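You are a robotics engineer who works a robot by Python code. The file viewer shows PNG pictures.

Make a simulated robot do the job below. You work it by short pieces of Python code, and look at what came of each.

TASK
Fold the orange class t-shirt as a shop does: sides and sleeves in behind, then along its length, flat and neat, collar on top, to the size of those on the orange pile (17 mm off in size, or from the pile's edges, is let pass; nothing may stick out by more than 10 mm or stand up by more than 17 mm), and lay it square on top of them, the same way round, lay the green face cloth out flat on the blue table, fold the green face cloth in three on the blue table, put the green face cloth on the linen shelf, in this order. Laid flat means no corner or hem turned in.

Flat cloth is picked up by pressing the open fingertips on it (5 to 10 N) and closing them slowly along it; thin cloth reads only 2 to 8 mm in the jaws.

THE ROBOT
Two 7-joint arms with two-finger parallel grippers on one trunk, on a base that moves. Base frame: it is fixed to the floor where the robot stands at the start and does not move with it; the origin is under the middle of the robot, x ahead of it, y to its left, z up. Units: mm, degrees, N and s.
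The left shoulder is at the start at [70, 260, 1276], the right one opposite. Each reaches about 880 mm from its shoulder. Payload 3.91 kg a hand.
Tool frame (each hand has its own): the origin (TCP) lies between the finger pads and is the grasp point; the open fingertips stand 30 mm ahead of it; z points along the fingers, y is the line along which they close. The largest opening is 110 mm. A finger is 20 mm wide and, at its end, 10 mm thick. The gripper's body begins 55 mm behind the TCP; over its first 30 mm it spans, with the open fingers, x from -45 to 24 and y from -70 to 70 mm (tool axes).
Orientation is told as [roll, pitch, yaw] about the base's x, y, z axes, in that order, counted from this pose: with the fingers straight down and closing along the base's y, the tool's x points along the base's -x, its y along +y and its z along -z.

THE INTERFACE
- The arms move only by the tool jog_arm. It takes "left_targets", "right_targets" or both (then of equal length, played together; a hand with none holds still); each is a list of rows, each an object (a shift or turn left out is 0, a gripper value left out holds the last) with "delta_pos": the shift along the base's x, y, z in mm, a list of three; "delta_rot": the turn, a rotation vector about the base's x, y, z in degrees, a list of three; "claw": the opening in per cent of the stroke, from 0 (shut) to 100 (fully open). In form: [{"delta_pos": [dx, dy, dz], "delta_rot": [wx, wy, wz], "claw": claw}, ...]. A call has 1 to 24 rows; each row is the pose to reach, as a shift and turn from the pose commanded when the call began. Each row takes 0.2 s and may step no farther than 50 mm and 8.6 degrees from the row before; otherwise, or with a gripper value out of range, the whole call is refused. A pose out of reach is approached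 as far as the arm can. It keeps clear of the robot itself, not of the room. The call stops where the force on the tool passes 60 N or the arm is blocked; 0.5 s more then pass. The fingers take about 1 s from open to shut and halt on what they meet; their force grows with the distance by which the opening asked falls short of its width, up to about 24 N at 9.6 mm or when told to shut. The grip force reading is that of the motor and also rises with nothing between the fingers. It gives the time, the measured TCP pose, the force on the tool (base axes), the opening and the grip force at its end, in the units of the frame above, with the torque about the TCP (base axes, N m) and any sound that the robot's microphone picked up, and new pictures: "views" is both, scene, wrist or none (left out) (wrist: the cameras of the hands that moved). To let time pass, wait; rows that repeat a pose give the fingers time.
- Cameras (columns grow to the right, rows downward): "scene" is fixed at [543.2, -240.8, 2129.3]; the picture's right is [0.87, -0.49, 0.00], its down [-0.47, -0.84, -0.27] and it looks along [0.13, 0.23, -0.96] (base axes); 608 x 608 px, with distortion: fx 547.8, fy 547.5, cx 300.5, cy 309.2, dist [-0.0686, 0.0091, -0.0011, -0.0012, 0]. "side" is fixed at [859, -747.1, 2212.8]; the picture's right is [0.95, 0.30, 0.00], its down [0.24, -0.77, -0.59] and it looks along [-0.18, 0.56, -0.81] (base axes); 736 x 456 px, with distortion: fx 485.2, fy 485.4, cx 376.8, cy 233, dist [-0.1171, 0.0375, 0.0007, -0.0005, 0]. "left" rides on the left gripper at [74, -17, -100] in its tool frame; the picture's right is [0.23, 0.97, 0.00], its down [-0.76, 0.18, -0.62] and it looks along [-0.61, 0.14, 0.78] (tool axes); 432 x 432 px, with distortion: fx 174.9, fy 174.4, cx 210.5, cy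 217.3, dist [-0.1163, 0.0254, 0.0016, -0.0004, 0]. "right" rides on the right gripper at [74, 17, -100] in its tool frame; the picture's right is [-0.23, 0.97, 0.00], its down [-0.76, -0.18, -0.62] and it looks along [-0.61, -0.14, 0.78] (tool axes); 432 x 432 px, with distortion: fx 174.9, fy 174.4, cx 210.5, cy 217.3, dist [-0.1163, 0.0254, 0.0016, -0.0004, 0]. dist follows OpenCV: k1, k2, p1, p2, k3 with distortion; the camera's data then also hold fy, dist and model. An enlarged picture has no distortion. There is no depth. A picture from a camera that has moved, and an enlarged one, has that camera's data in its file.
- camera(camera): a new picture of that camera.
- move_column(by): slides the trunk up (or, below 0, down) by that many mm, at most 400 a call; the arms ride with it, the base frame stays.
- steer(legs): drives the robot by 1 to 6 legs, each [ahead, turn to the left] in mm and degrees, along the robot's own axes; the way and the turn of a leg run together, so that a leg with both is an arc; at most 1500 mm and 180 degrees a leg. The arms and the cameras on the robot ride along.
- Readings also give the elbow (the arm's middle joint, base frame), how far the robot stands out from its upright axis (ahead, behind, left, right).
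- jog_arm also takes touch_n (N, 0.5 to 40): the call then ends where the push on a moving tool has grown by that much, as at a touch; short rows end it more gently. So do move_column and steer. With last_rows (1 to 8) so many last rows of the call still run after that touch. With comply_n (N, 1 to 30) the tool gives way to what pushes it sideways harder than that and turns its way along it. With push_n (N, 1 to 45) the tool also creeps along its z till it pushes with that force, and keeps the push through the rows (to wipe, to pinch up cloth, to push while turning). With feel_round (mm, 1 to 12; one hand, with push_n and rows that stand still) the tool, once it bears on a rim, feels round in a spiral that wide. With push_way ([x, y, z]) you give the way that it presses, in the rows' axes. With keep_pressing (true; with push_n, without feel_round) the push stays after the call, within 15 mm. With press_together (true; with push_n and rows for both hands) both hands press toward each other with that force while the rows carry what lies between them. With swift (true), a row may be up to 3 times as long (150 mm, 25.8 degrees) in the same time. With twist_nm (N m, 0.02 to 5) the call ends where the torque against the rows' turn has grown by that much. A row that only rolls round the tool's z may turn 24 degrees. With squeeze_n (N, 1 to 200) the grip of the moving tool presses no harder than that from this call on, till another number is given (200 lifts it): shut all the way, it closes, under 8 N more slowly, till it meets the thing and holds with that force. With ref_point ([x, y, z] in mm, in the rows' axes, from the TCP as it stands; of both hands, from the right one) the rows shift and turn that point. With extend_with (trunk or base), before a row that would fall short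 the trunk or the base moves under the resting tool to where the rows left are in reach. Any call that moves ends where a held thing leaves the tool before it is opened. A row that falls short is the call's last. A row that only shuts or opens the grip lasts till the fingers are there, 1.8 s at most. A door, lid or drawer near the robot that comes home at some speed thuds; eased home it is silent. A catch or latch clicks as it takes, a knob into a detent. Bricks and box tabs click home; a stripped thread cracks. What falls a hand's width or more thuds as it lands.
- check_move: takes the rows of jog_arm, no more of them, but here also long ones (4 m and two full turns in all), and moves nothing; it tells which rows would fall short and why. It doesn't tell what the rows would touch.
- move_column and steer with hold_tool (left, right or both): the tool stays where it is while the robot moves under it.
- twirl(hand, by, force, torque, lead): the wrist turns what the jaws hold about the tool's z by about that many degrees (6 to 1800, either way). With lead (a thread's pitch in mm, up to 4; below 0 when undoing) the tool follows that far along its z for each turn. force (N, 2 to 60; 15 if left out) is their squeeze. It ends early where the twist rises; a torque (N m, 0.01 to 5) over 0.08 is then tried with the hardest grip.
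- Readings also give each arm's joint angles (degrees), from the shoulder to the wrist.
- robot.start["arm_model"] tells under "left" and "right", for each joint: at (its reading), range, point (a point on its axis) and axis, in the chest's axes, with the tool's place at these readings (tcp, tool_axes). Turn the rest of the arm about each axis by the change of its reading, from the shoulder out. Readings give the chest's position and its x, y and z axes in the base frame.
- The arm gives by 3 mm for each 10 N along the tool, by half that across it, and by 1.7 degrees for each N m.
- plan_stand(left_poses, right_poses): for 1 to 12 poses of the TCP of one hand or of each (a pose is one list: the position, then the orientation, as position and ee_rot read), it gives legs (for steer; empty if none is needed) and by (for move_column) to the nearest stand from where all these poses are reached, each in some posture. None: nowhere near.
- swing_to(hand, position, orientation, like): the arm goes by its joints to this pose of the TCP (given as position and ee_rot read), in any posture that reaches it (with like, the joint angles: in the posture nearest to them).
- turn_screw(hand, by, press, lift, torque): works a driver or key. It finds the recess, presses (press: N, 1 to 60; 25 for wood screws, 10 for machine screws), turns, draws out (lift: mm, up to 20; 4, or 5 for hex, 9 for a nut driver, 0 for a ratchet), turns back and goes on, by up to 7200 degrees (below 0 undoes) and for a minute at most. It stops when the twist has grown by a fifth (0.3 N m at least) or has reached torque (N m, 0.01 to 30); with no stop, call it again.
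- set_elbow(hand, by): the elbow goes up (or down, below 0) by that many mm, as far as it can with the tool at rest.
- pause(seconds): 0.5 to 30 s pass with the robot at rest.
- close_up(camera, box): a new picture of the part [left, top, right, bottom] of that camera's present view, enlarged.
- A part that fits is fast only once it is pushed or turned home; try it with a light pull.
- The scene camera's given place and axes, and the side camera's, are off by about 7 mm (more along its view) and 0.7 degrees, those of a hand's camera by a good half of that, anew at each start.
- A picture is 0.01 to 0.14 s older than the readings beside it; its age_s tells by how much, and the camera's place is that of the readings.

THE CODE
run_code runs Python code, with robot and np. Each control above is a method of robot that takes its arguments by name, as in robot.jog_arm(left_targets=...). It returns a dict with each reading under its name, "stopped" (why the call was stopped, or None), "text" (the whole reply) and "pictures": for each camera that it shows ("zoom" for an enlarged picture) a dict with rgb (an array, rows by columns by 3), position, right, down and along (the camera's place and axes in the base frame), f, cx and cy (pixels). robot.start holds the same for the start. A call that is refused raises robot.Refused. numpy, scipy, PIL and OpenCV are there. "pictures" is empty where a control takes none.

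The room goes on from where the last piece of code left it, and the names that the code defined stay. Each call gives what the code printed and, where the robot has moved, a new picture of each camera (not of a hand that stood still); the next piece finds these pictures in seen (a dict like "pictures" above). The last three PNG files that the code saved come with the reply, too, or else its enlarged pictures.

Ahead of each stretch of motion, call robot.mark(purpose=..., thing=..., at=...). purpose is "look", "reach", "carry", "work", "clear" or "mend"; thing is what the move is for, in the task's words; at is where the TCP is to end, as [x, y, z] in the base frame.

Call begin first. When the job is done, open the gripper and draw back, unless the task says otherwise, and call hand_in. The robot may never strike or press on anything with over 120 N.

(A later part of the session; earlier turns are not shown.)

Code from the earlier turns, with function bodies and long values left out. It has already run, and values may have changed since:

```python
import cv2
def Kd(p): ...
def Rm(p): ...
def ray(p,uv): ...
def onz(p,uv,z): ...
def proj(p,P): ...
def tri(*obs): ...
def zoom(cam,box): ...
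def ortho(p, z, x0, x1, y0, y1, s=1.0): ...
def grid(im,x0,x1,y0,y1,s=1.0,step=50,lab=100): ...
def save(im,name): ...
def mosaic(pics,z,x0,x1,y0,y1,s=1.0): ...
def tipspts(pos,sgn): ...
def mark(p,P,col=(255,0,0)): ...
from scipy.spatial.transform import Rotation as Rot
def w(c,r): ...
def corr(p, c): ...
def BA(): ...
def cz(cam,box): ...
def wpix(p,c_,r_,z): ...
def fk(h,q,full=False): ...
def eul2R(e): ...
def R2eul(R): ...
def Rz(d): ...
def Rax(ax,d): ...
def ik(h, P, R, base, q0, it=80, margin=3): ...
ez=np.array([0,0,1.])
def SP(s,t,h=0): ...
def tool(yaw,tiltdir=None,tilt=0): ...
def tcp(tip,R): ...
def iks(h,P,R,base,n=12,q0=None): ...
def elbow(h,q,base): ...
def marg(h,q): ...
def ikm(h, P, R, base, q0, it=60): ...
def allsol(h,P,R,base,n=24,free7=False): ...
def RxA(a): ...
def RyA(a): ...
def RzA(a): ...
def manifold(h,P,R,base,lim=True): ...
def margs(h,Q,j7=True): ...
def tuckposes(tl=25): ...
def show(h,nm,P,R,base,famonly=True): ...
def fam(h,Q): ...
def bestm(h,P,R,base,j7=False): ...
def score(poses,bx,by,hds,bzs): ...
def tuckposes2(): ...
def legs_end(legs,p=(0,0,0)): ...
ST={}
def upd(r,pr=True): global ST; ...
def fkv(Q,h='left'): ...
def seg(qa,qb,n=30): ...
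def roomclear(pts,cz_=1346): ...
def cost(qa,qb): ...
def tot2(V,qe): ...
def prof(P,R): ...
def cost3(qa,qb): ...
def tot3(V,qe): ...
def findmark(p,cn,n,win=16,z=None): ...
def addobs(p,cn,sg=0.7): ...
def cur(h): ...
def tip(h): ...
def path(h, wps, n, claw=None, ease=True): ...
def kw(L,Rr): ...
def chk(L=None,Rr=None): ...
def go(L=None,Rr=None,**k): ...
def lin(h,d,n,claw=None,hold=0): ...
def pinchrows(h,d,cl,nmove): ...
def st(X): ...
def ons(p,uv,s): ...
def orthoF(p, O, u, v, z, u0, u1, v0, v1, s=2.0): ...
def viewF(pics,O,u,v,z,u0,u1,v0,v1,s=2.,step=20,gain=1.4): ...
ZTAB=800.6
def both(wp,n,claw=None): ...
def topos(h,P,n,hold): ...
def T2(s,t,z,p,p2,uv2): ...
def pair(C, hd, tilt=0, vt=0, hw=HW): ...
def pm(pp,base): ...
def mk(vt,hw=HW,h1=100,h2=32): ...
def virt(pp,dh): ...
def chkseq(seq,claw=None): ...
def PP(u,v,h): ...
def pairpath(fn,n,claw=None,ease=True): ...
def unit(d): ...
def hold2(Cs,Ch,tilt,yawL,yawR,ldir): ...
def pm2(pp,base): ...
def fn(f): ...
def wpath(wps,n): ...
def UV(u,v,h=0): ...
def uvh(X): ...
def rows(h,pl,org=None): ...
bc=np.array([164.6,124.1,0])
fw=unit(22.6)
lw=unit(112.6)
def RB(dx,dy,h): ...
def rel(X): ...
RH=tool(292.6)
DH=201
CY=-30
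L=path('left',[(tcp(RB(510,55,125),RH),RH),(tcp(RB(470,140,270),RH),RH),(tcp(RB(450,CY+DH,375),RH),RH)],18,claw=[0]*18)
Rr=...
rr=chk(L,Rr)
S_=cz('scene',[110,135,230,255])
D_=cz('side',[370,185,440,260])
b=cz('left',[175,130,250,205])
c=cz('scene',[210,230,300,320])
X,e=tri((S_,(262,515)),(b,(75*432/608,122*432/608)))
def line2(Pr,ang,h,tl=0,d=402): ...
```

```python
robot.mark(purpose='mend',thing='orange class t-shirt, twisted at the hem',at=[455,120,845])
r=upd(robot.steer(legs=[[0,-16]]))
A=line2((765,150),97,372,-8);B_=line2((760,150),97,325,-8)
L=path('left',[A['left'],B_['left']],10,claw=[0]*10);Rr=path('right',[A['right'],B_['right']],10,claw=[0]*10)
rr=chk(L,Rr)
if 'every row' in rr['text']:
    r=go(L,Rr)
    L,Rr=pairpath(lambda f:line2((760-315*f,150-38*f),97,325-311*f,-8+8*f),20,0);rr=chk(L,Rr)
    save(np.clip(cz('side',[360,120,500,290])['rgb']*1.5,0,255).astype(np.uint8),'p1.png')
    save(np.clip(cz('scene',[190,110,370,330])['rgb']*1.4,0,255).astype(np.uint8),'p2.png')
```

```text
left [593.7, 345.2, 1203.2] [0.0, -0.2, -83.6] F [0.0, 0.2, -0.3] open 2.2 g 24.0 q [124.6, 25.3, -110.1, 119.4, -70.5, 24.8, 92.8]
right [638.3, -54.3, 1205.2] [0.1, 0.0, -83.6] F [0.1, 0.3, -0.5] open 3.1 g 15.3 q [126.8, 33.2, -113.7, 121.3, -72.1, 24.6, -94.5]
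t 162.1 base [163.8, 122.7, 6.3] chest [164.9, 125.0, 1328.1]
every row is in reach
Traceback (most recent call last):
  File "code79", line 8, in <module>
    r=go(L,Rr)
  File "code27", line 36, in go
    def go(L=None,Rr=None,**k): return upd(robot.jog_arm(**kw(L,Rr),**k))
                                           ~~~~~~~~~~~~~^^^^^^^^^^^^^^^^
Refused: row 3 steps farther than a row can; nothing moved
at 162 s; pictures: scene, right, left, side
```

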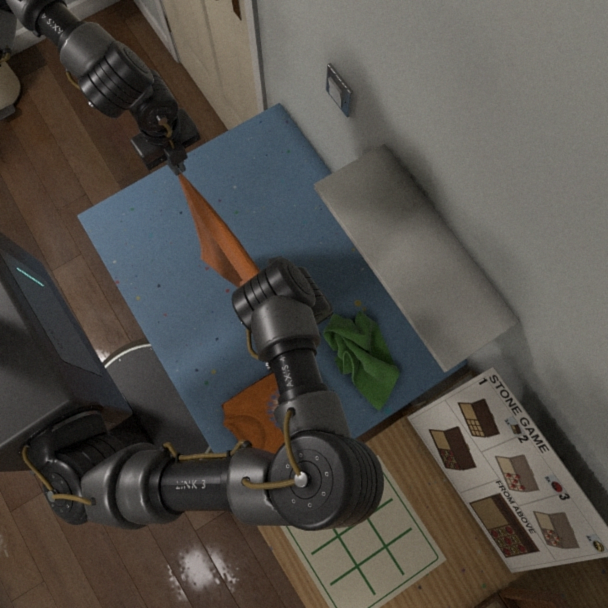

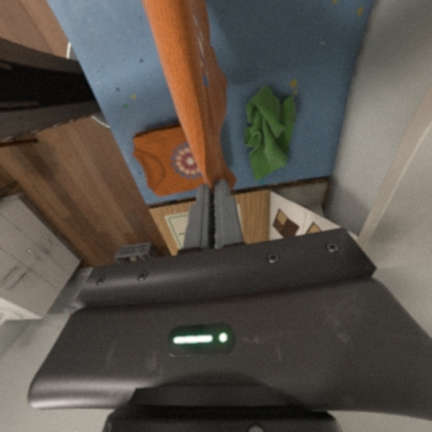

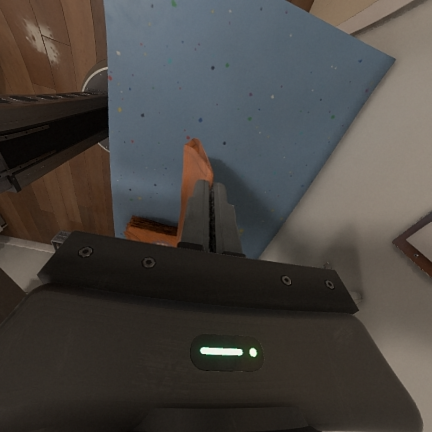

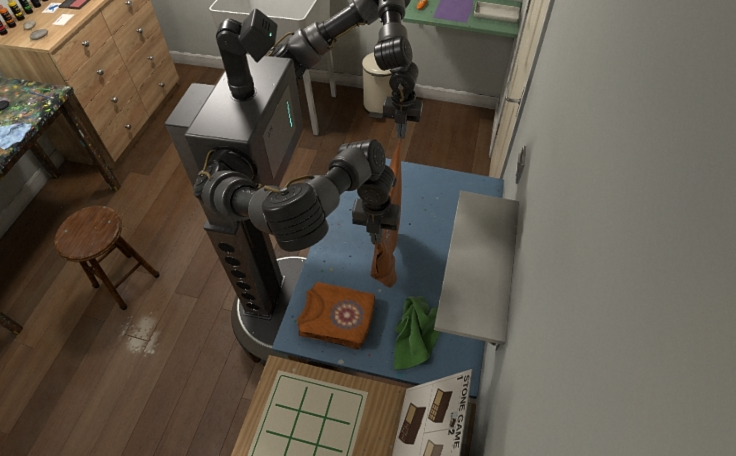

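```python
upd(ST)
a=robot.camera(camera='scene')['pictures']['scene'];b=robot.camera(camera='side')['pictures']['side']
save(a['rgb'],'sc.png');save(b['rgb'],'sd.png')
z=cz('side',[180,60,480,300]);save(z['rgb'],'z.png')
```

```text
left [593.7, 345.2, 1203.2] [0.0, -0.2, -83.6] F [0.0, 0.2, -0.3] open 2.2 g 24.0 q [124.6, 25.3, -110.1, 119.4, -70.5, 24.8, 92.8]
right [638.3, -54.3, 1205.2] [0.1, 0.0, -83.6] F [0.1, 0.3, -0.5] open 3.1 g 15.3 q [126.8, 33.2, -113.7, 121.3, -72.1, 24.6, -94.5]
t 162.1 base [163.8, 122.7, 6.3] chest [164.9, 125.0, 1328.1]
at 164 s; pictures: sc.png, sd.png, z.png
```

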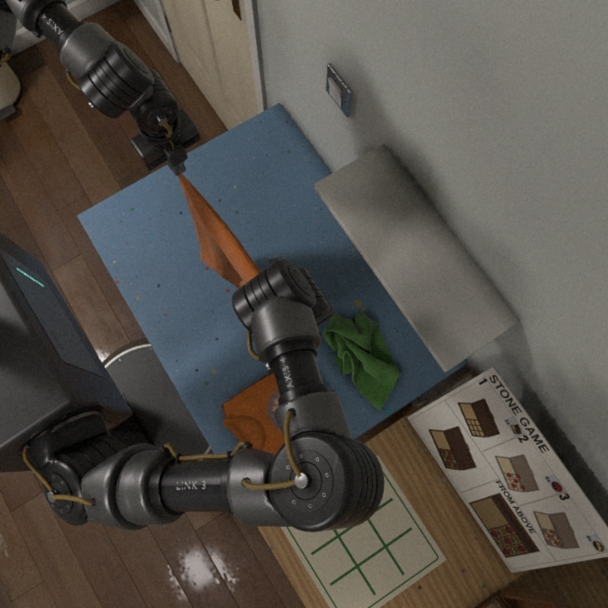

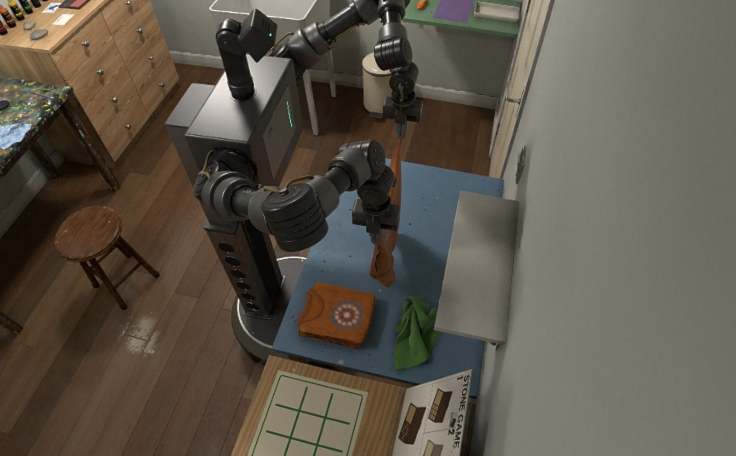

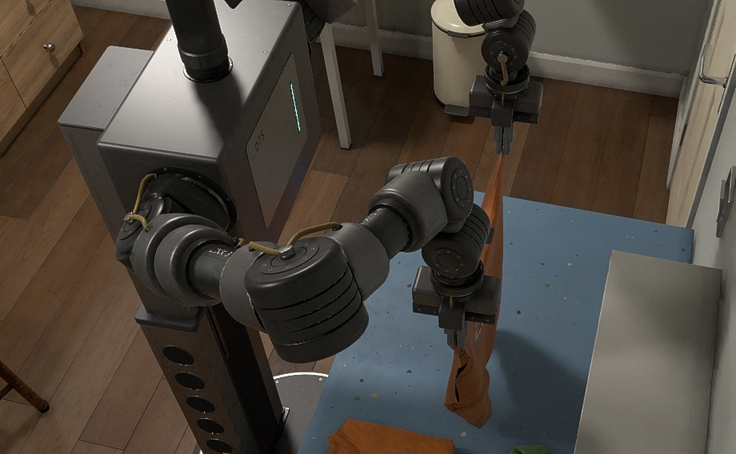

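```python
def steps(h,pl):
    P=np.array([cur(h)[0]]+[p_[0] for p_ in pl]);Rs=[cur(h)[1]]+[p_[1] for p_ in pl]
    return np.linalg.norm(np.diff(P,axis=0),axis=1).max().round(1),round(max(np.degrees(Rot.from_matrix(b_@a_.T).magnitude()) for a_,b_ in zip(Rs[:-1],Rs[1:])),1)
A_=line2((765,150),97,372,-8);B_=line2((760,150),97,325,-8)
L=path('left',[A_['left'],B_['left']],14,[0]*14);Rr=path('right',[A_['right'],B_['right']],14,[0]*14)
print(steps('left',L),steps('right',Rr))
print(max(abs(np.linalg.norm(a_[0]-b_[0])-402) for a_,b_ in zip(L,Rr)))
robot.mark(purpose='mend',thing='orange class t-shirt',at=[float(x) for x in B_['right'][0]])
r=go(L,Rr,views='both')
```

```text
(np.float64(36.9), np.float64(0.8)) (np.float64(37.3), np.float64(0.8))
0.15283364157534152
left [705.7, 547.1, 1155.3] [7.8, 0.2, -83.2] F [-0.2, 0.0, 0.5] open 2.2 g 23.7 q [120.7, 38.8, -127.8, 92.9, -66.4, 16.3, 52.1]
right [755.0, 148.8, 1155.2] [7.9, 0.1, -83.3] F [0.6, 0.6, 0.0] open 3.1 g 15.3 q [115.7, -0.1, -119.0, 80.8, -63.7, 22.1, -98.9]
t 167.3 base [163.8, 122.7, 6.3] chest [164.2, 123.9, 1328.9]
at 167 s; pictures: scene, right, left, side
```

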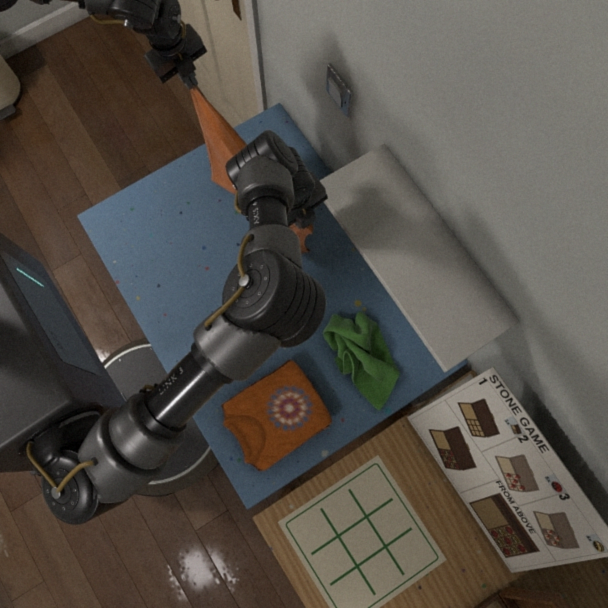

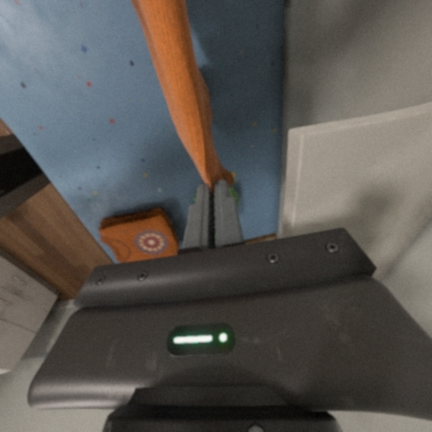

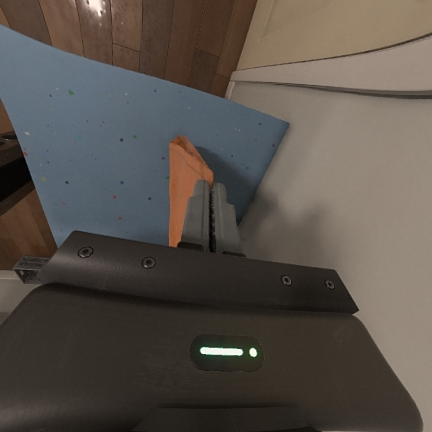

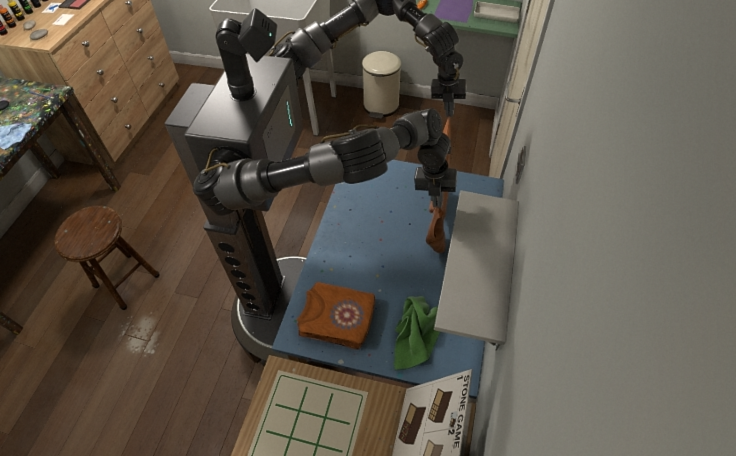

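```python
L,Rr=pairpath(lambda f:line2((760-315*f,150-38*f),97,325-311*f,-8+8*f),20,0)
print(steps('left',L),steps('right',Rr))
c=chk(L,Rr)
if 'short' not in c['text'] or True:
    print(c['text'][:300])
```

```text
(np.float64(24.0), np.float64(0.4)) (np.float64(24.0), np.float64(0.4))
every row is in reach
every row is in reach
at 170 s; pictures: scene, side
```

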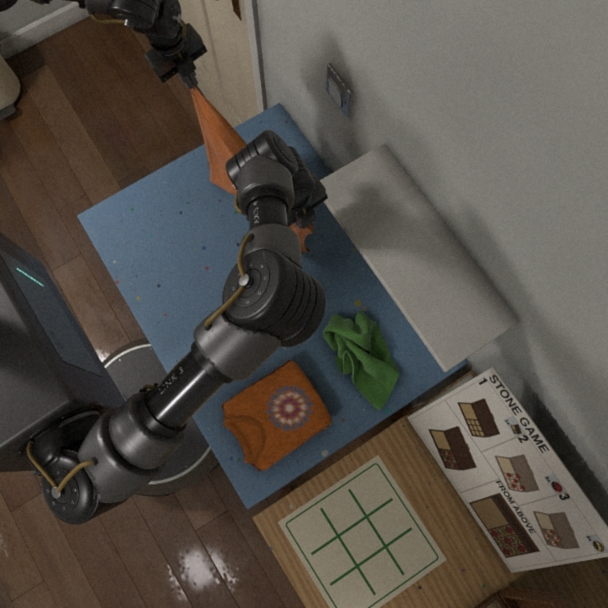

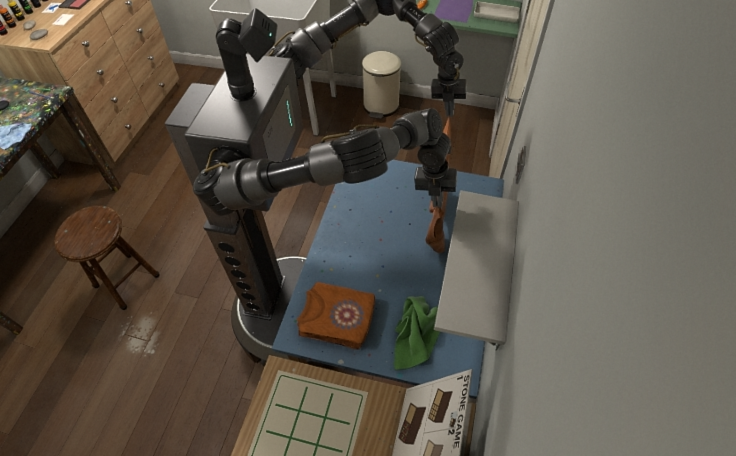

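```python
robot.mark(purpose='mend',thing='orange class t-shirt',at=[float(x) for x in Rr[-1][0]])
r=go(L,Rr,views='both')
z=cz('scene',[60,90,360,390]);save(z['rgb'],'z.png')
z2=cz('side',[280,130,520,330]);save(z2['rgb'],'z2.png')
```

```text
left [396.7, 511.7, 844.3] [0.2, -0.2, -82.8] F [0.3, 0.0, 0.6] open 2.2 g 24.0 q [70.0, 58.5, -124.7, 126.0, -49.0, -37.0, 57.6]
right [445.0, 112.3, 845.1] [0.1, 0.2, -82.8] F [0.4, 0.2, 0.0] open 3.1 g 15.2 q [75.1, -5.9, -127.3, 114.3, -62.3, -27.9, -62.7]
t 174.0 base [163.8, 122.7, 6.3] chest [164.5, 124.5, 1327.7]
at 174 s; pictures: scene, right, left, side, z.png, z2.png
```

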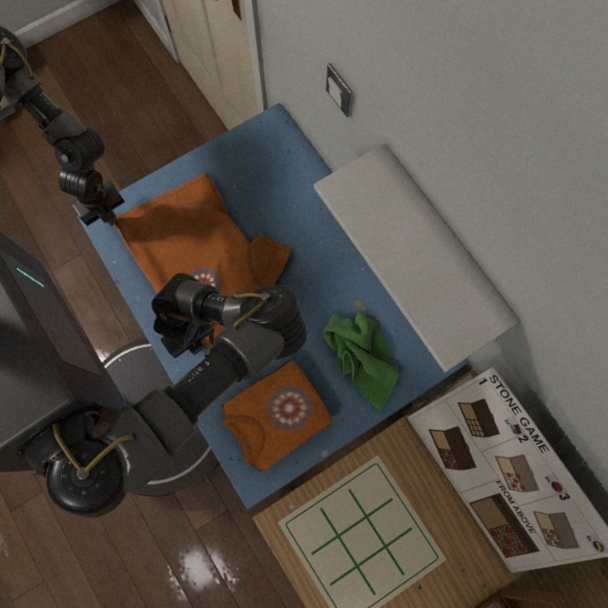

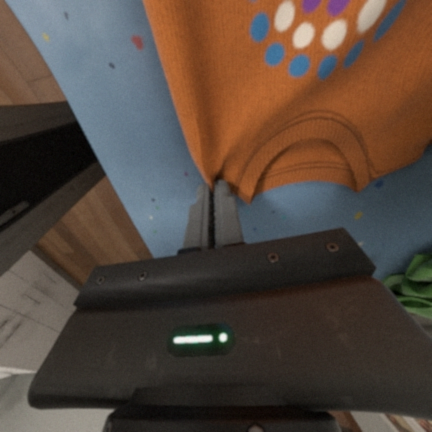

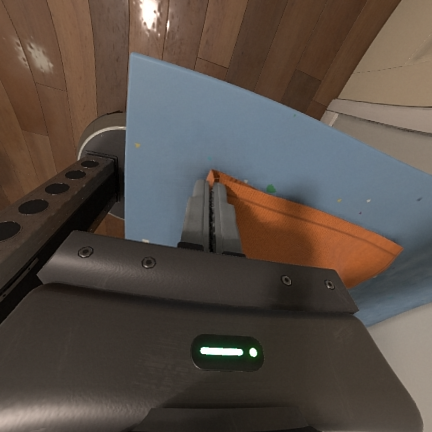

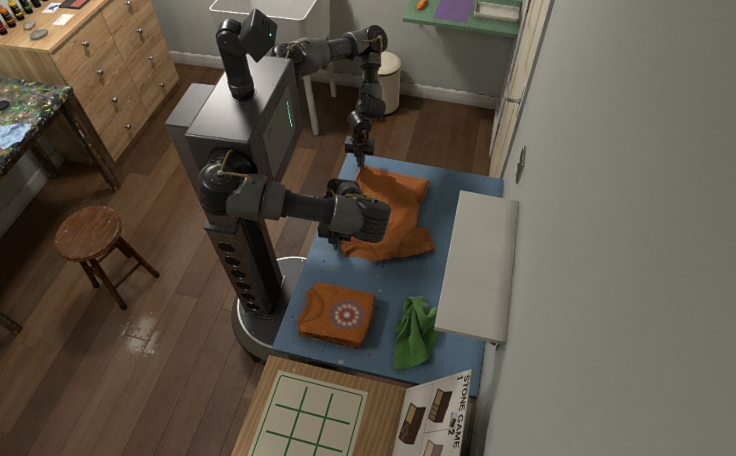

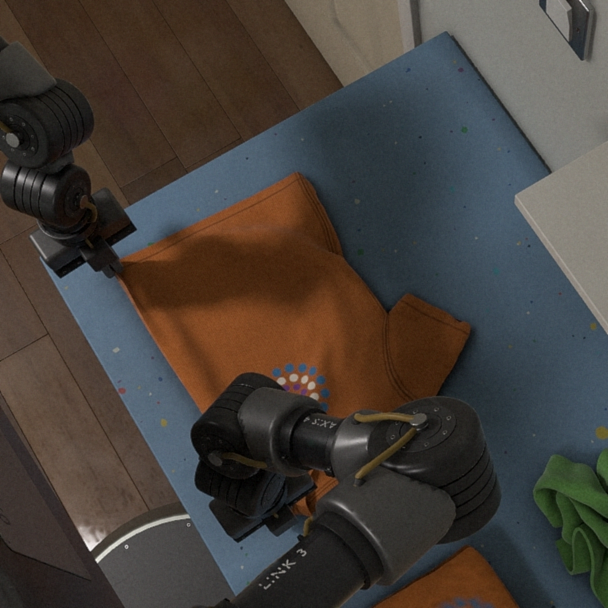

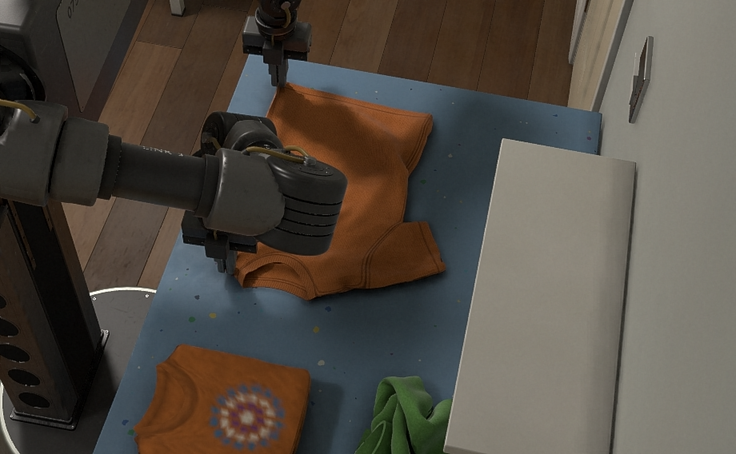

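```python
zs=cz('scene',[90,140,320,370]);zd=cz('side',[320,140,460,280])
O=np.array([0,0,0.]);u=np.array([1,0,0.]);v=np.array([0,-1,0.])
im1=viewF([zs],O,u,v,ZTAB+4,360,820,-580,-40,s=1.8,step=20)
im2=viewF([zd],O,u,v,ZTAB+4,360,820,-580,-40,s=1.8,step=20)
save(im1,'o1.png');save(im2,'o2.png');save(zd['rgb'],'z.png')
```

```text
at 174 s; pictures: o1.png, o2.png, z.png
```

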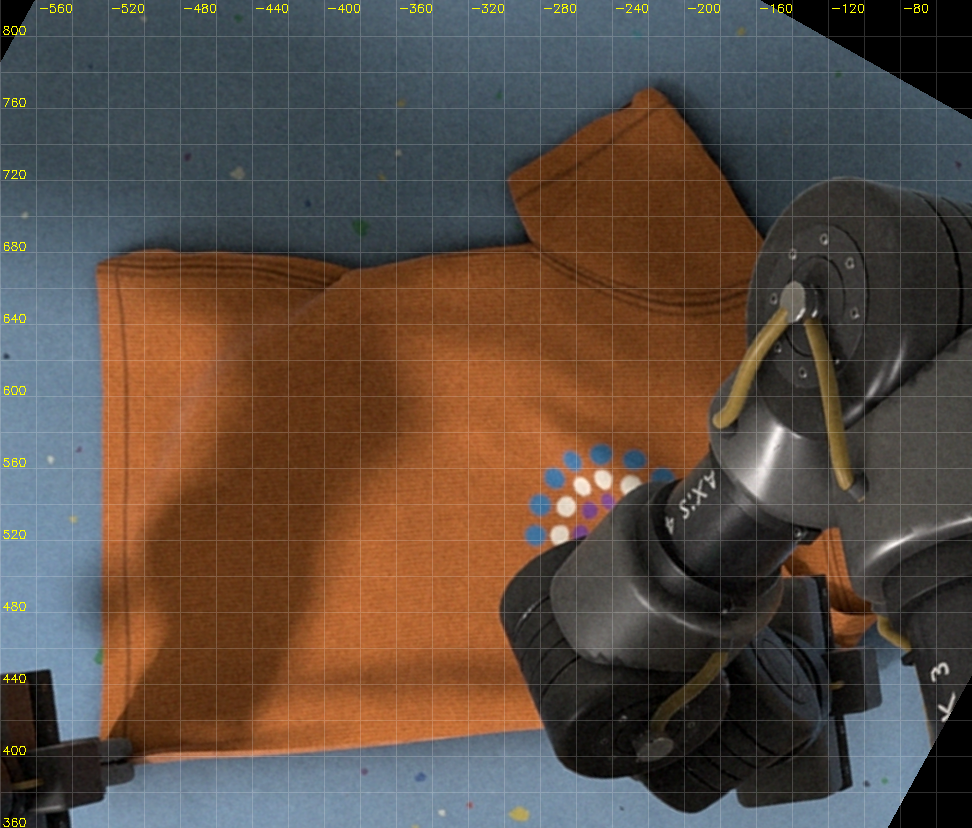

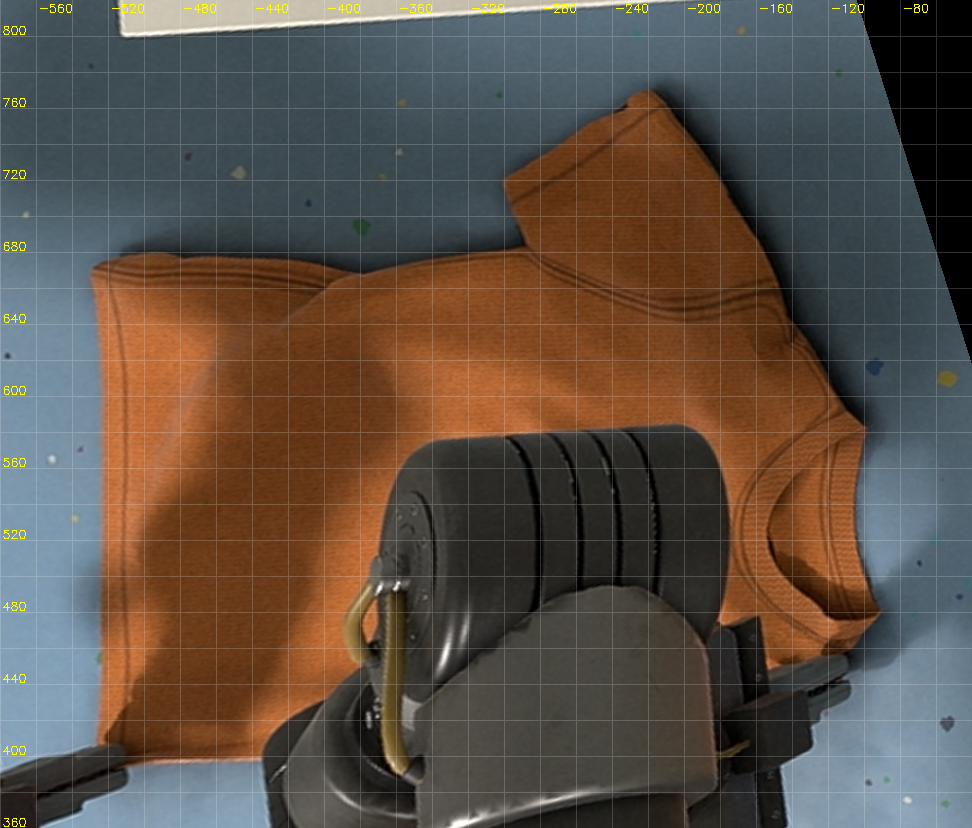

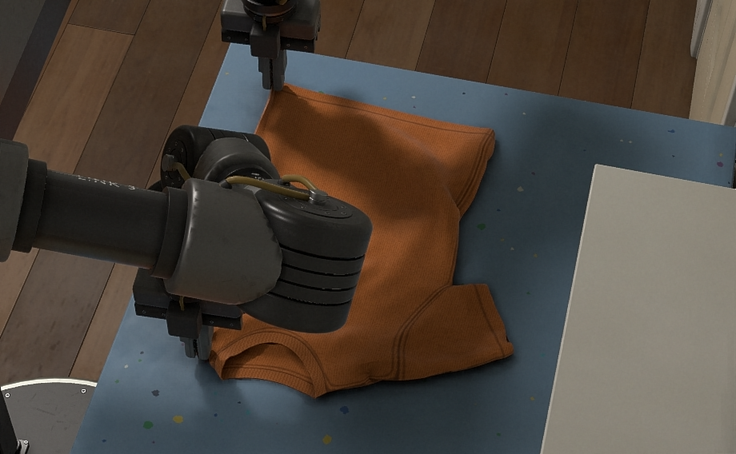

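```python
z=cz('left',[190,140,310,260]);save(np.clip(z['rgb']*1.5,0,255).astype(np.uint8),'z1.png')
z=cz('left',[300,180,420,300]);save(np.clip(z['rgb']*1.5,0,255).astype(np.uint8),'z2.png')
z=cz('side',[385,165,445,225]);save(np.clip(z['rgb']*1.5,0,255).astype(np.uint8),'z3.png')
print(ST['right_elbow'],ST['left_elbow'],ST['trunk travel left (down, up)'],ST['stands out'])
```

```text
[610.0, -25.0, 1213.0] [371.0, 720.0, 1236.0] [-838.0, 102.0] [500.0, 280.0, 650.0, 320.0]
at 174 s; pictures: z1.png, z2.png, z3.png
```

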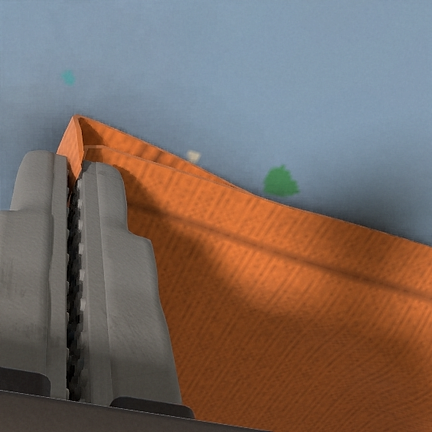

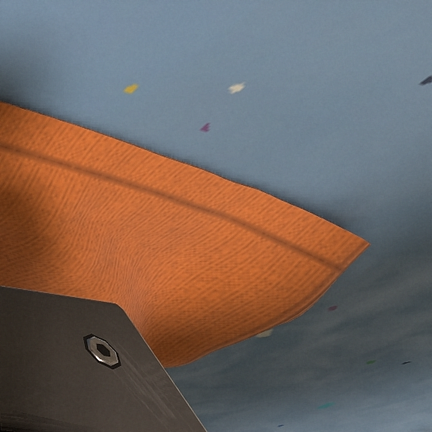

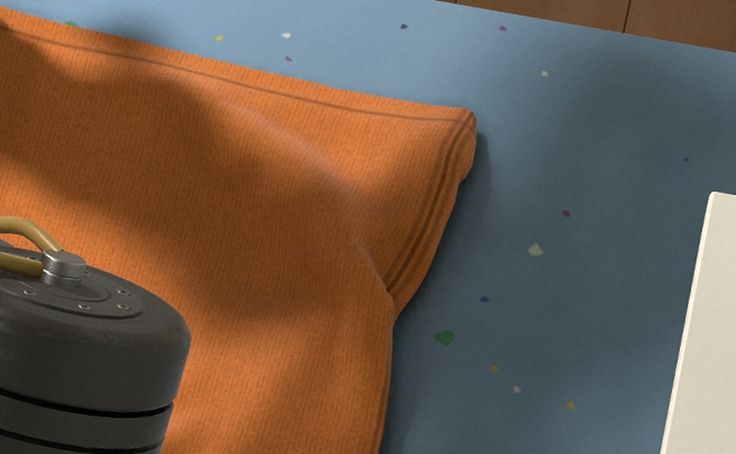

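```python
def BS():
    x,y,h=ST['robot x, y, heading'];return np.array([x,y,0.]),h
def rb(dx,dy,h=0):
    B,hd=BS();return B+dx*unit(hd)+dy*unit(hd+90)+np.array([0,0,ZTAB+h])
def up0(h=100):
    return {k:(cur(k)[0]+h*ez,cur(k)[1]) for k in('left','right')}
B,hd=BS()
for dx in (430,500):
  for dy in (0,80):
    seq=[up0(),pair(rb(dx,0,100),hd+90,0,5,150),pair(rb(dx,0,100),hd+30,0,5,120),pair(rb(dx,dy,60),hd+15,0,5,68)]+[pair(rb(dx,dy,2),hd+a_,0,5,68) for a_ in(10,0,-10,-20,-30,-40)]
    print(dx,dy);chkseq(seq)
```

```text
430 0
left hand would fall short: row 10 (row 10: the arm would meet the other arm; short by 11.0 mm and 9.0 degrees; another posture of the arm reaches the last pose; with extend_with the robot looks for a place from which the rows are in reach)
right hand would fall short: row 10 (row 10: the arm would meet the other arm; short by 9.0 mm and 7.0 degrees; another posture of the arm reaches the last pose; with extend_with the robot looks for a place from which the rows are in reach)
430 80
right hand would fall short: row 10 (row 10: the arm would meet the robot's body; short by 6.0 mm and 5.0 degrees; the last pose is in reach with the trunk moved by -50.0 mm; with extend_with the robot looks for a place from which the rows are in reach)
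500 0
left hand would fall short: row 6, 8, 9, 10 (row 6: the arm would meet the other arm; short by 5.0 mm and 4.0 degrees; the last pose is in reach with the trunk moved by -50.0 mm; with extend_with the robot looks for a place from which the rows are in reach)
right hand would fall short: row 6 (row 6: the arm would meet the other arm; short by 3.0 mm and 3.0 degrees; another posture of the arm reaches the last pose; with extend_with the robot looks for a place from which the rows are in reach)
500 80
left hand would fall short: row 8 (row 8: the arm would meet the other arm; short by 10.0 mm and 8.0 degrees; another posture of the arm reaches the last pose; with extend_with the robot looks for a place from which the rows are in reach)
at 174 s; pictures: scene, side
```

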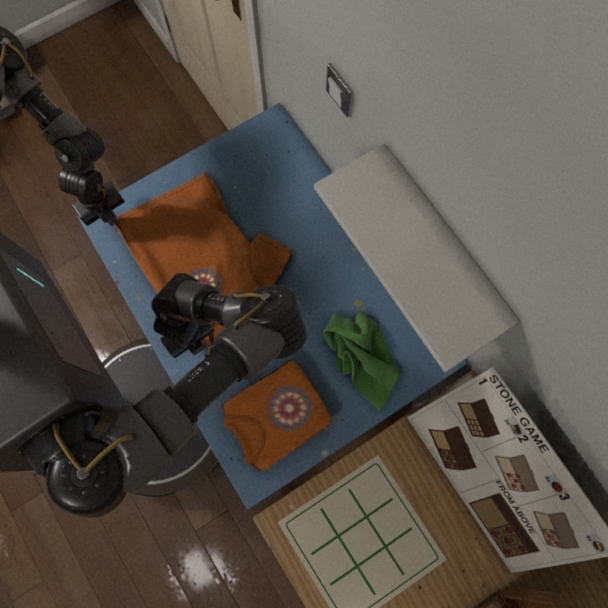

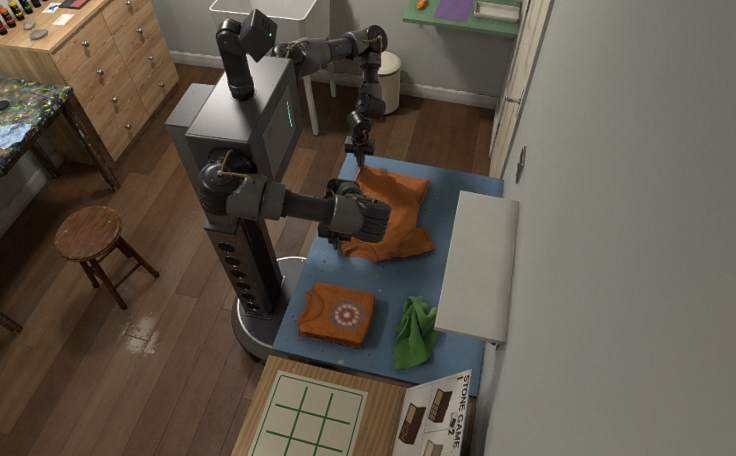

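```python
P,R=cur('left')
Rg=tool(277)
G=np.array([622,168,ZTAB+12.])
L=[(P,R,20),(P+np.array([0,0,4]),R,37)]
L+=path('left',[(P+np.array([10,-10,45]),R),(tcp(G+np.array([-50,110,55]),Rg),Rg),(tcp(G,Rg),Rg)],16,[37]*16)
print(steps('left',L));chk(L)
```

```text
(np.float64(38.1), np.float64(0.0))
every row is in reach
at 174 s; pictures: scene, side
```

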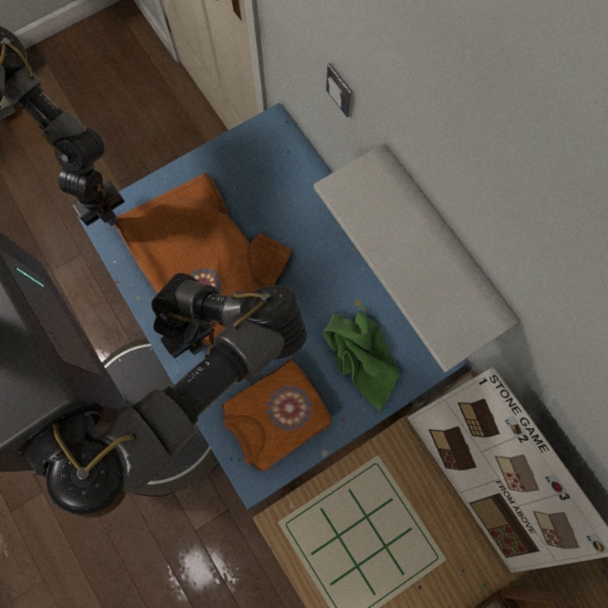

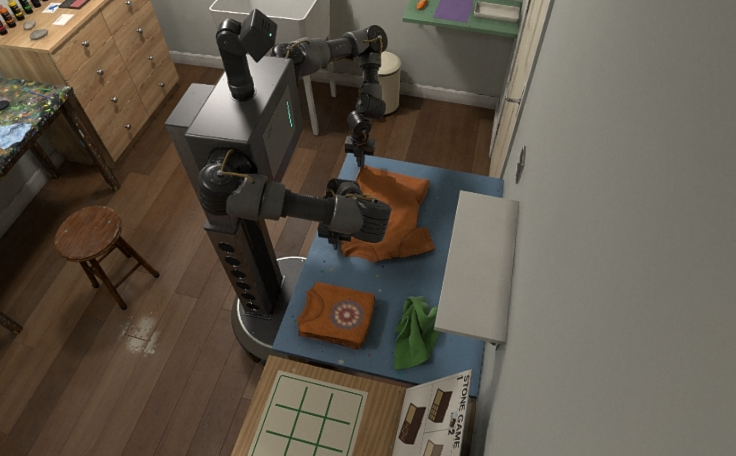

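```python
robot.mark(purpose='mend',thing='orange class t-shirt',at=[float(x) for x in L[-1][0]])
r=go(L,views='both')
z=cz('side',[330,150,450,270]);save(z['rgb'],'z.png')
```

```text
left [622.3, 167.9, 843.1] [0.1, -0.1, -82.9] F [-0.1, 0.4, 0.4] open 41.2 g 0.0 q [74.7, -5.0, -115.0, 75.6, -63.4, -9.2, 82.6]
right [445.7, 111.9, 844.9] [0.1, 0.2, -82.7] F [0.6, 0.1, 0.0] open 3.1 g 15.7 q [75.0, -5.8, -127.4, 114.1, -62.1, -28.0, -63.1]
t 178.4 base [163.8, 122.7, 6.3] chest [164.6, 124.0, 1328.6]
at 178 s; pictures: scene, left, side, z.png
```

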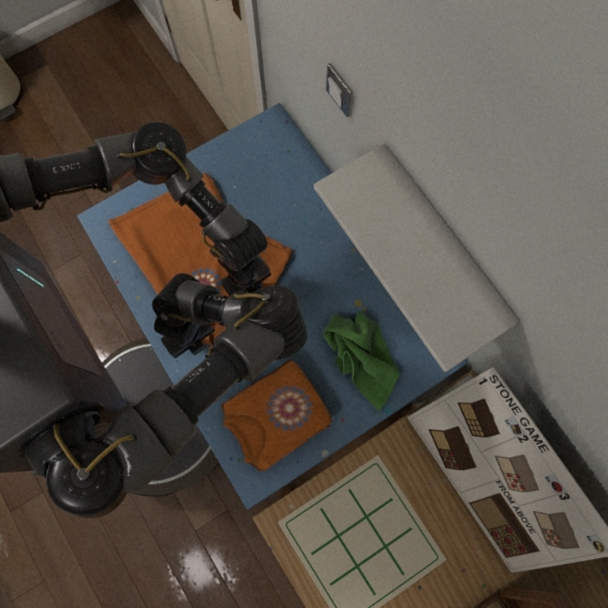

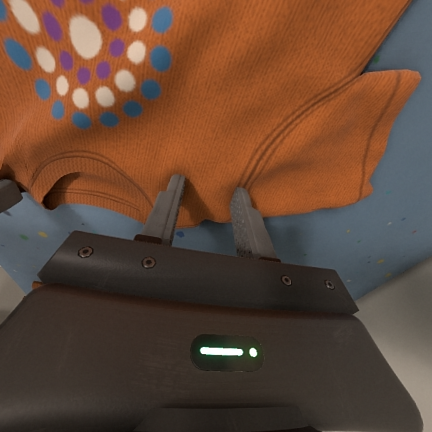

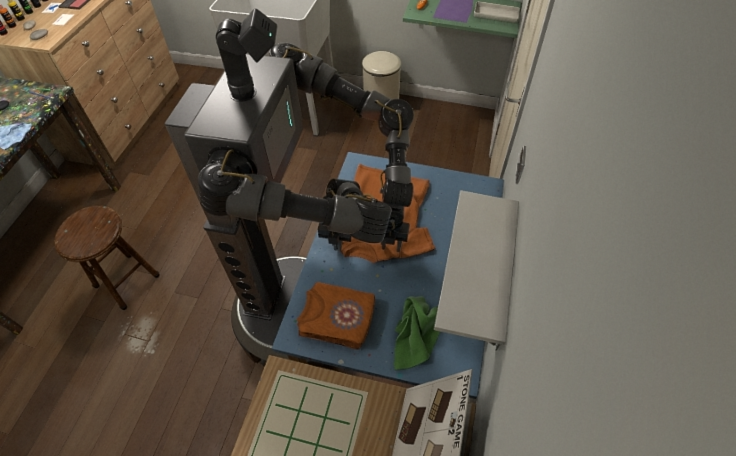

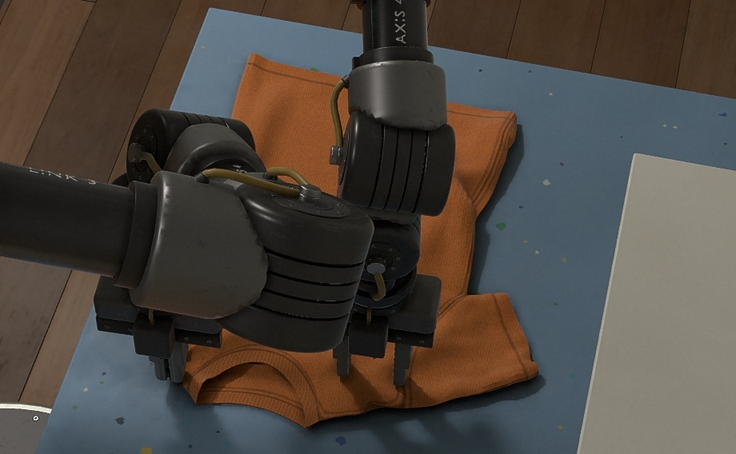

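```python
robot.mark(purpose='mend',thing='orange class t-shirt',at=[622,168,832])
r=go(lin('left',[0,0,-6],2,claw=[37]*4,hold=2),push_n=7)
r=go(pinchrows('left',[0,0,0],[33,29,25,21,17,13,9,5,0,0],1),push_n=7,views='wrist')
```

```text
left [622.4, 167.9, 832.8] [0.2, -0.2, -82.8] F [-0.3, 0.8, 9.2] open 41.2 g 0.1 q [73.5, -5.3, -115.6, 73.7, -62.4, -9.5, 81.3]
right [445.2, 111.9, 845.0] [0.1, 0.2, -82.7] F [0.6, 0.1, -0.1] open 3.1 g 15.6 q [75.0, -5.8, -127.4, 114.1, -62.1, -28.0, -63.1]
t 179.3 base [163.8, 122.7, 6.3] chest [163.9, 124.1, 1328.7]
left [621.8, 167.1, 832.9] [0.0, -0.2, -83.1] F [-1.0, -0.2, 7.0] open 6.7 g 3.2 q [73.5, -5.4, -115.5, 73.6, -62.6, -9.3, 81.1]
right [445.5, 111.8, 845.0] [0.2, 0.2, -82.8] F [2.1, 0.3, -0.1] open 3.1 g 15.1 q [75.0, -5.8, -127.4, 114.1, -62.2, -28.0, -63.0]
t 188.3 base [163.8, 122.7, 6.3] chest [164.0, 123.9, 1328.6]
at 188 s; pictures: scene, left, side
```

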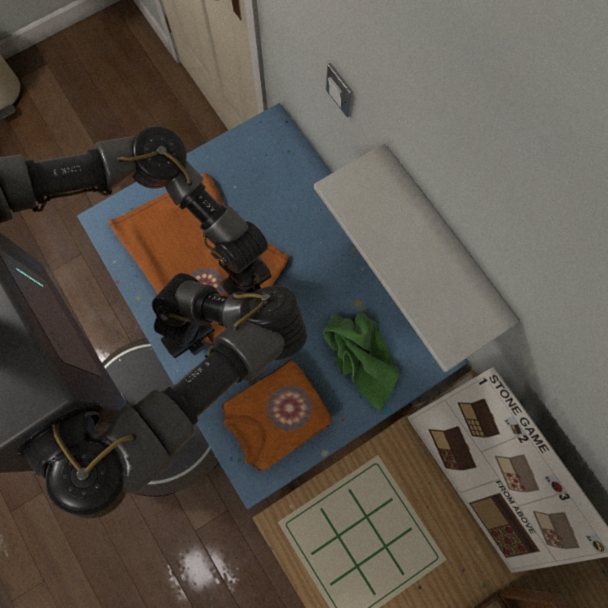

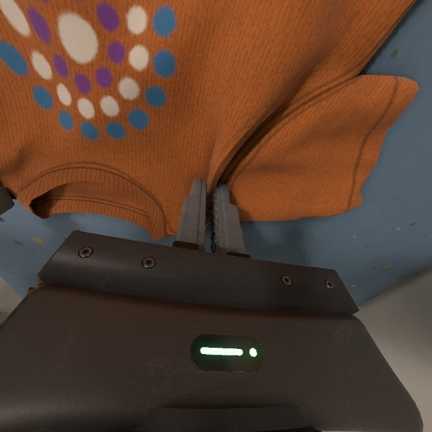

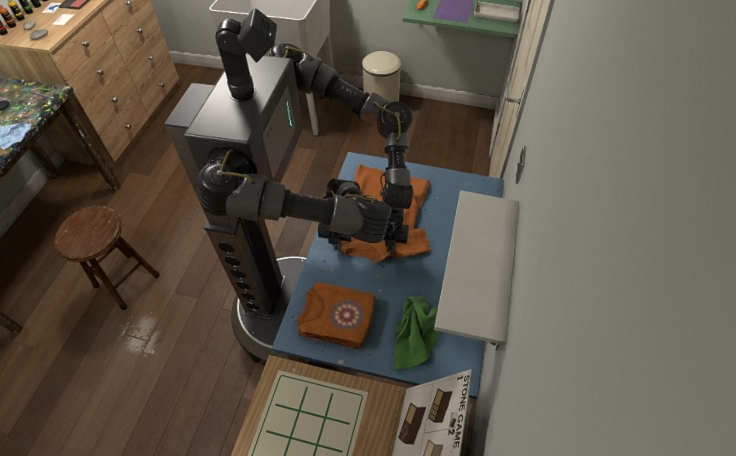

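```python
def virt(p_,vb):
    # poses meant for a base at vb=(x,y,heading) -> same poses relative to the present base
    B,hd=BS();Rv=Rz(hd-vb[2]);Bv=np.array([vb[0],vb[1],0.])
    return {k:(B+Rv@(P-Bv),Rv@R) for k,(P,R) in p_.items()}
def sh2(M,lh,h,dh=-12,d=180,tl=0,vt=0):
    # shoulders: midpoint M, line heading lh (right->left), jaws close along the line
    u=unit(lh);out={}
    for k,sg in(('left',1),('right',-1)):
        R=tool(lh+260)
        a=tl-sg*vt
        if a:R=Rax(np.cross(ez,-u),a)@R
        out[k]=(tcp(np.array([M[0],M[1],ZTAB+h+(dh if sg>0 else 0)])+sg*d/2*u,R),R)
    return out
B,hd=BS()
def lay(f): return sh2((480+120*f,490-400*f),18,425-411*f)
for H in (34,38,42):
    vb=(B[0],B[1],H)
    seq=[sh2(rb(400,30),hd+10,150),sh2(rb(450,30),hd,300)]+[virt(p_,vb) for p_ in [sh2((480,490),18,480),lay(0),lay(.25),lay(.5),lay(.6)]]
    print(H);chkseq(seq)
for H in (8,12,16):
    vb=(B[0],B[1],H)
    seq=[sh2(rb(400,30),hd+10,150)]+[virt(p_,vb) for p_ in [lay(.4),lay(.5),lay(.6),lay(.75),lay(1)]]
    print(H);chkseq(seq)
```

```text
34
right hand would fall short: row 3, 4 (row 3: the arm would meet the robot's body; short by 33.0 mm and 2.0 degrees; another posture of the arm reaches the last pose; with extend_with the robot looks for a place from which the rows are in reach)
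38
left hand would fall short: row 7 (row 7: joint 2, 5 at its end (1 is at the shoulder); short by 43.0 mm and 0.0 degrees; no clear posture reaches the last pose from here; it does with the tool turned by [-14.0, 6.0, 0.0] degrees about the base axes; with extend_with the robot looks for a place from which the rows are in reach)
right hand would fall short: row 3 (row 3: the arm would meet the other arm; short by 19.0 mm and 2.0 degrees; another posture of the arm reaches the last pose; with extend_with the robot looks for a place from which the rows are in reach)
42
left hand would fall short: row 6, 7 (row 6: joint 2, 5 at its end (1 is at the shoulder); short by 37.0 mm and 0.0 degrees; no clear posture reaches the last pose from here; it does with the tool turned by [-27.0, 14.0, 0.0] degrees about the base axes; with extend_with the robot looks for a place from which the rows are in reach)
right hand would fall short: row 3, 4 (row 3: the arm would meet the other arm; short by 34.0 mm and 4.0 degrees; another posture of the arm reaches the last pose; with extend_with the robot looks for a place from which the rows are in reach)
8
right hand would fall short: row 2 (row 2: joint 2, 5 at its end (1 is at the shoulder); short by 8.0 mm and 0.0 degrees; another posture of the arm reaches the last pose; with extend_with the robot looks for a place from which the rows are in reach)
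12
left hand would fall short: row 6 (row 6: joint 2 at its end (1 is at the shoulder); short by 29.0 mm and 0.0 degrees; the last pose is in reach with the trunk moved by -100.0 mm; with extend_with the robot looks for a place from which the rows are in reach)
16
left hand would fall short: row 6 (row 6: joint 2 at its end (1 is at the shoulder); short by 60.0 mm and 0.0 degrees; no clear posture reaches the last pose from here; it does with the tool turned by [-11.0, -10.0, 0.0] degrees about the base axes; with extend_with the robot looks for a place from which the rows are in reach)
at 188 s; pictures: scene, side
```

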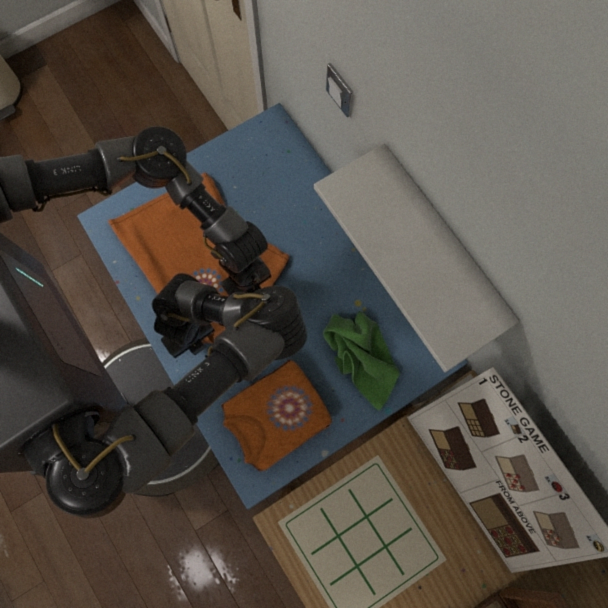

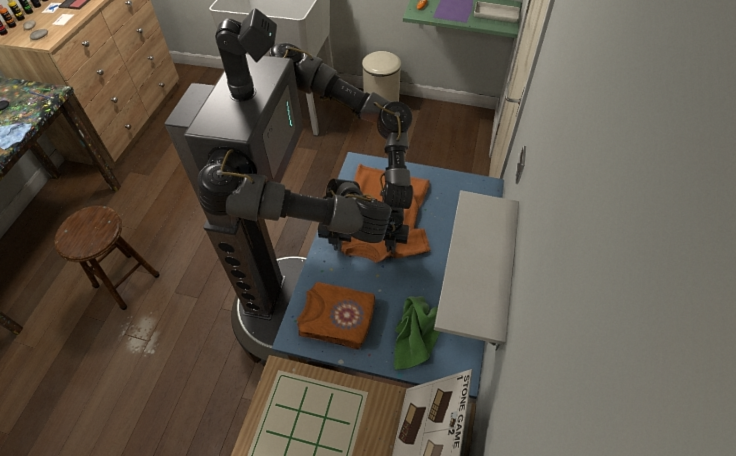

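```python
def sh2(M,lh,h,dh=-12,d=180,lean=0,tl=0,vt=0):
    # lean>0: body leans toward the hem side (lh+90); tl>0: toward the robot
    u=unit(lh);out={}
    for k,sg in(('left',1),('right',-1)):
        R=tool(lh+260)
        a=tl-sg*vt
        if a:R=Rax(np.cross(ez,-u),a)@R
        if lean:R=Rax(np.cross(ez,unit(lh+90)),lean)@R
        out[k]=(tcp(np.array([M[0],M[1],ZTAB+h+(dh if sg>0 else 0)])+sg*d/2*u,R),R)
    return out
import re
def short(seq,claw=None):
    L=[(p_['left'][0],p_['left'][1],claw) for p_ in seq];Rr=[(p_['right'][0],p_['right'][1],claw) for p_ in seq]
    t=robot.check_move(**kw(L,Rr))['text']
    return ' | '.join(re.sub(r' would fall short|; (another|no clear|the last|with extend).*| \(1 is at the shoulder\)','',l) for l in t.split('\n'))
for H in (16,20,24):
  for l0,l1 in((-35,15),(-30,25)):
    for x0 in (520,560):
        vb=(B[0],B[1],H)
        lay=lambda f:sh2((x0+(580-x0)*f,500-405*f),22-7*f,430-416*f,lean=l0+(l1-l0)*f)
        seq=[sh2(rb(420,30),hd+10,150)]+[virt(lay(f),vb) for f in (.5,0,.15,.3,.5,.75,1)]
        print(H,l0,l1,x0,short(seq))
```

```text
16 -35 15 520 every row is in reach
16 -35 15 560 every row is in reach
16 -30 25 520 every row is in reach
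16 -30 25 560 every row is in reach
20 -35 15 520 left hand: row 8 (row 8: the arm would meet the robot's body; short by 3.0 mm and 0.0 degrees
20 -35 15 560 left hand: row 8 (row 8: the arm would meet the robot's body; short by 3.0 mm and 0.0 degrees | right hand: row 3 (row 3: the arm would meet the other arm; short by 11.0 mm and 1.0 degrees
20 -30 25 520 every row is in reach
20 -30 25 560 every row is in reach
24 -35 15 520 left hand: row 8 (row 8: the arm would meet the robot's body; short by 56.0 mm and 5.0 degrees
24 -35 15 560 left hand: row 3, 4, 8 (row 3: joint 3, 5 at its end; short by 13.0 mm and 1.0 degrees | right hand: row 3 (row 3: the arm would meet the other arm; short by 67.0 mm and 6.0 degrees
24 -30 25 520 every row is in reach
24 -30 25 560 left hand: row 3 (row 3: the arm would meet the other arm; short by 25.0 mm and 2.0 degrees | right hand: row 3 (row 3: the arm would meet the other arm; short by 23.0 mm and 2.0 degrees
at 188 s; pictures: scene, side
```

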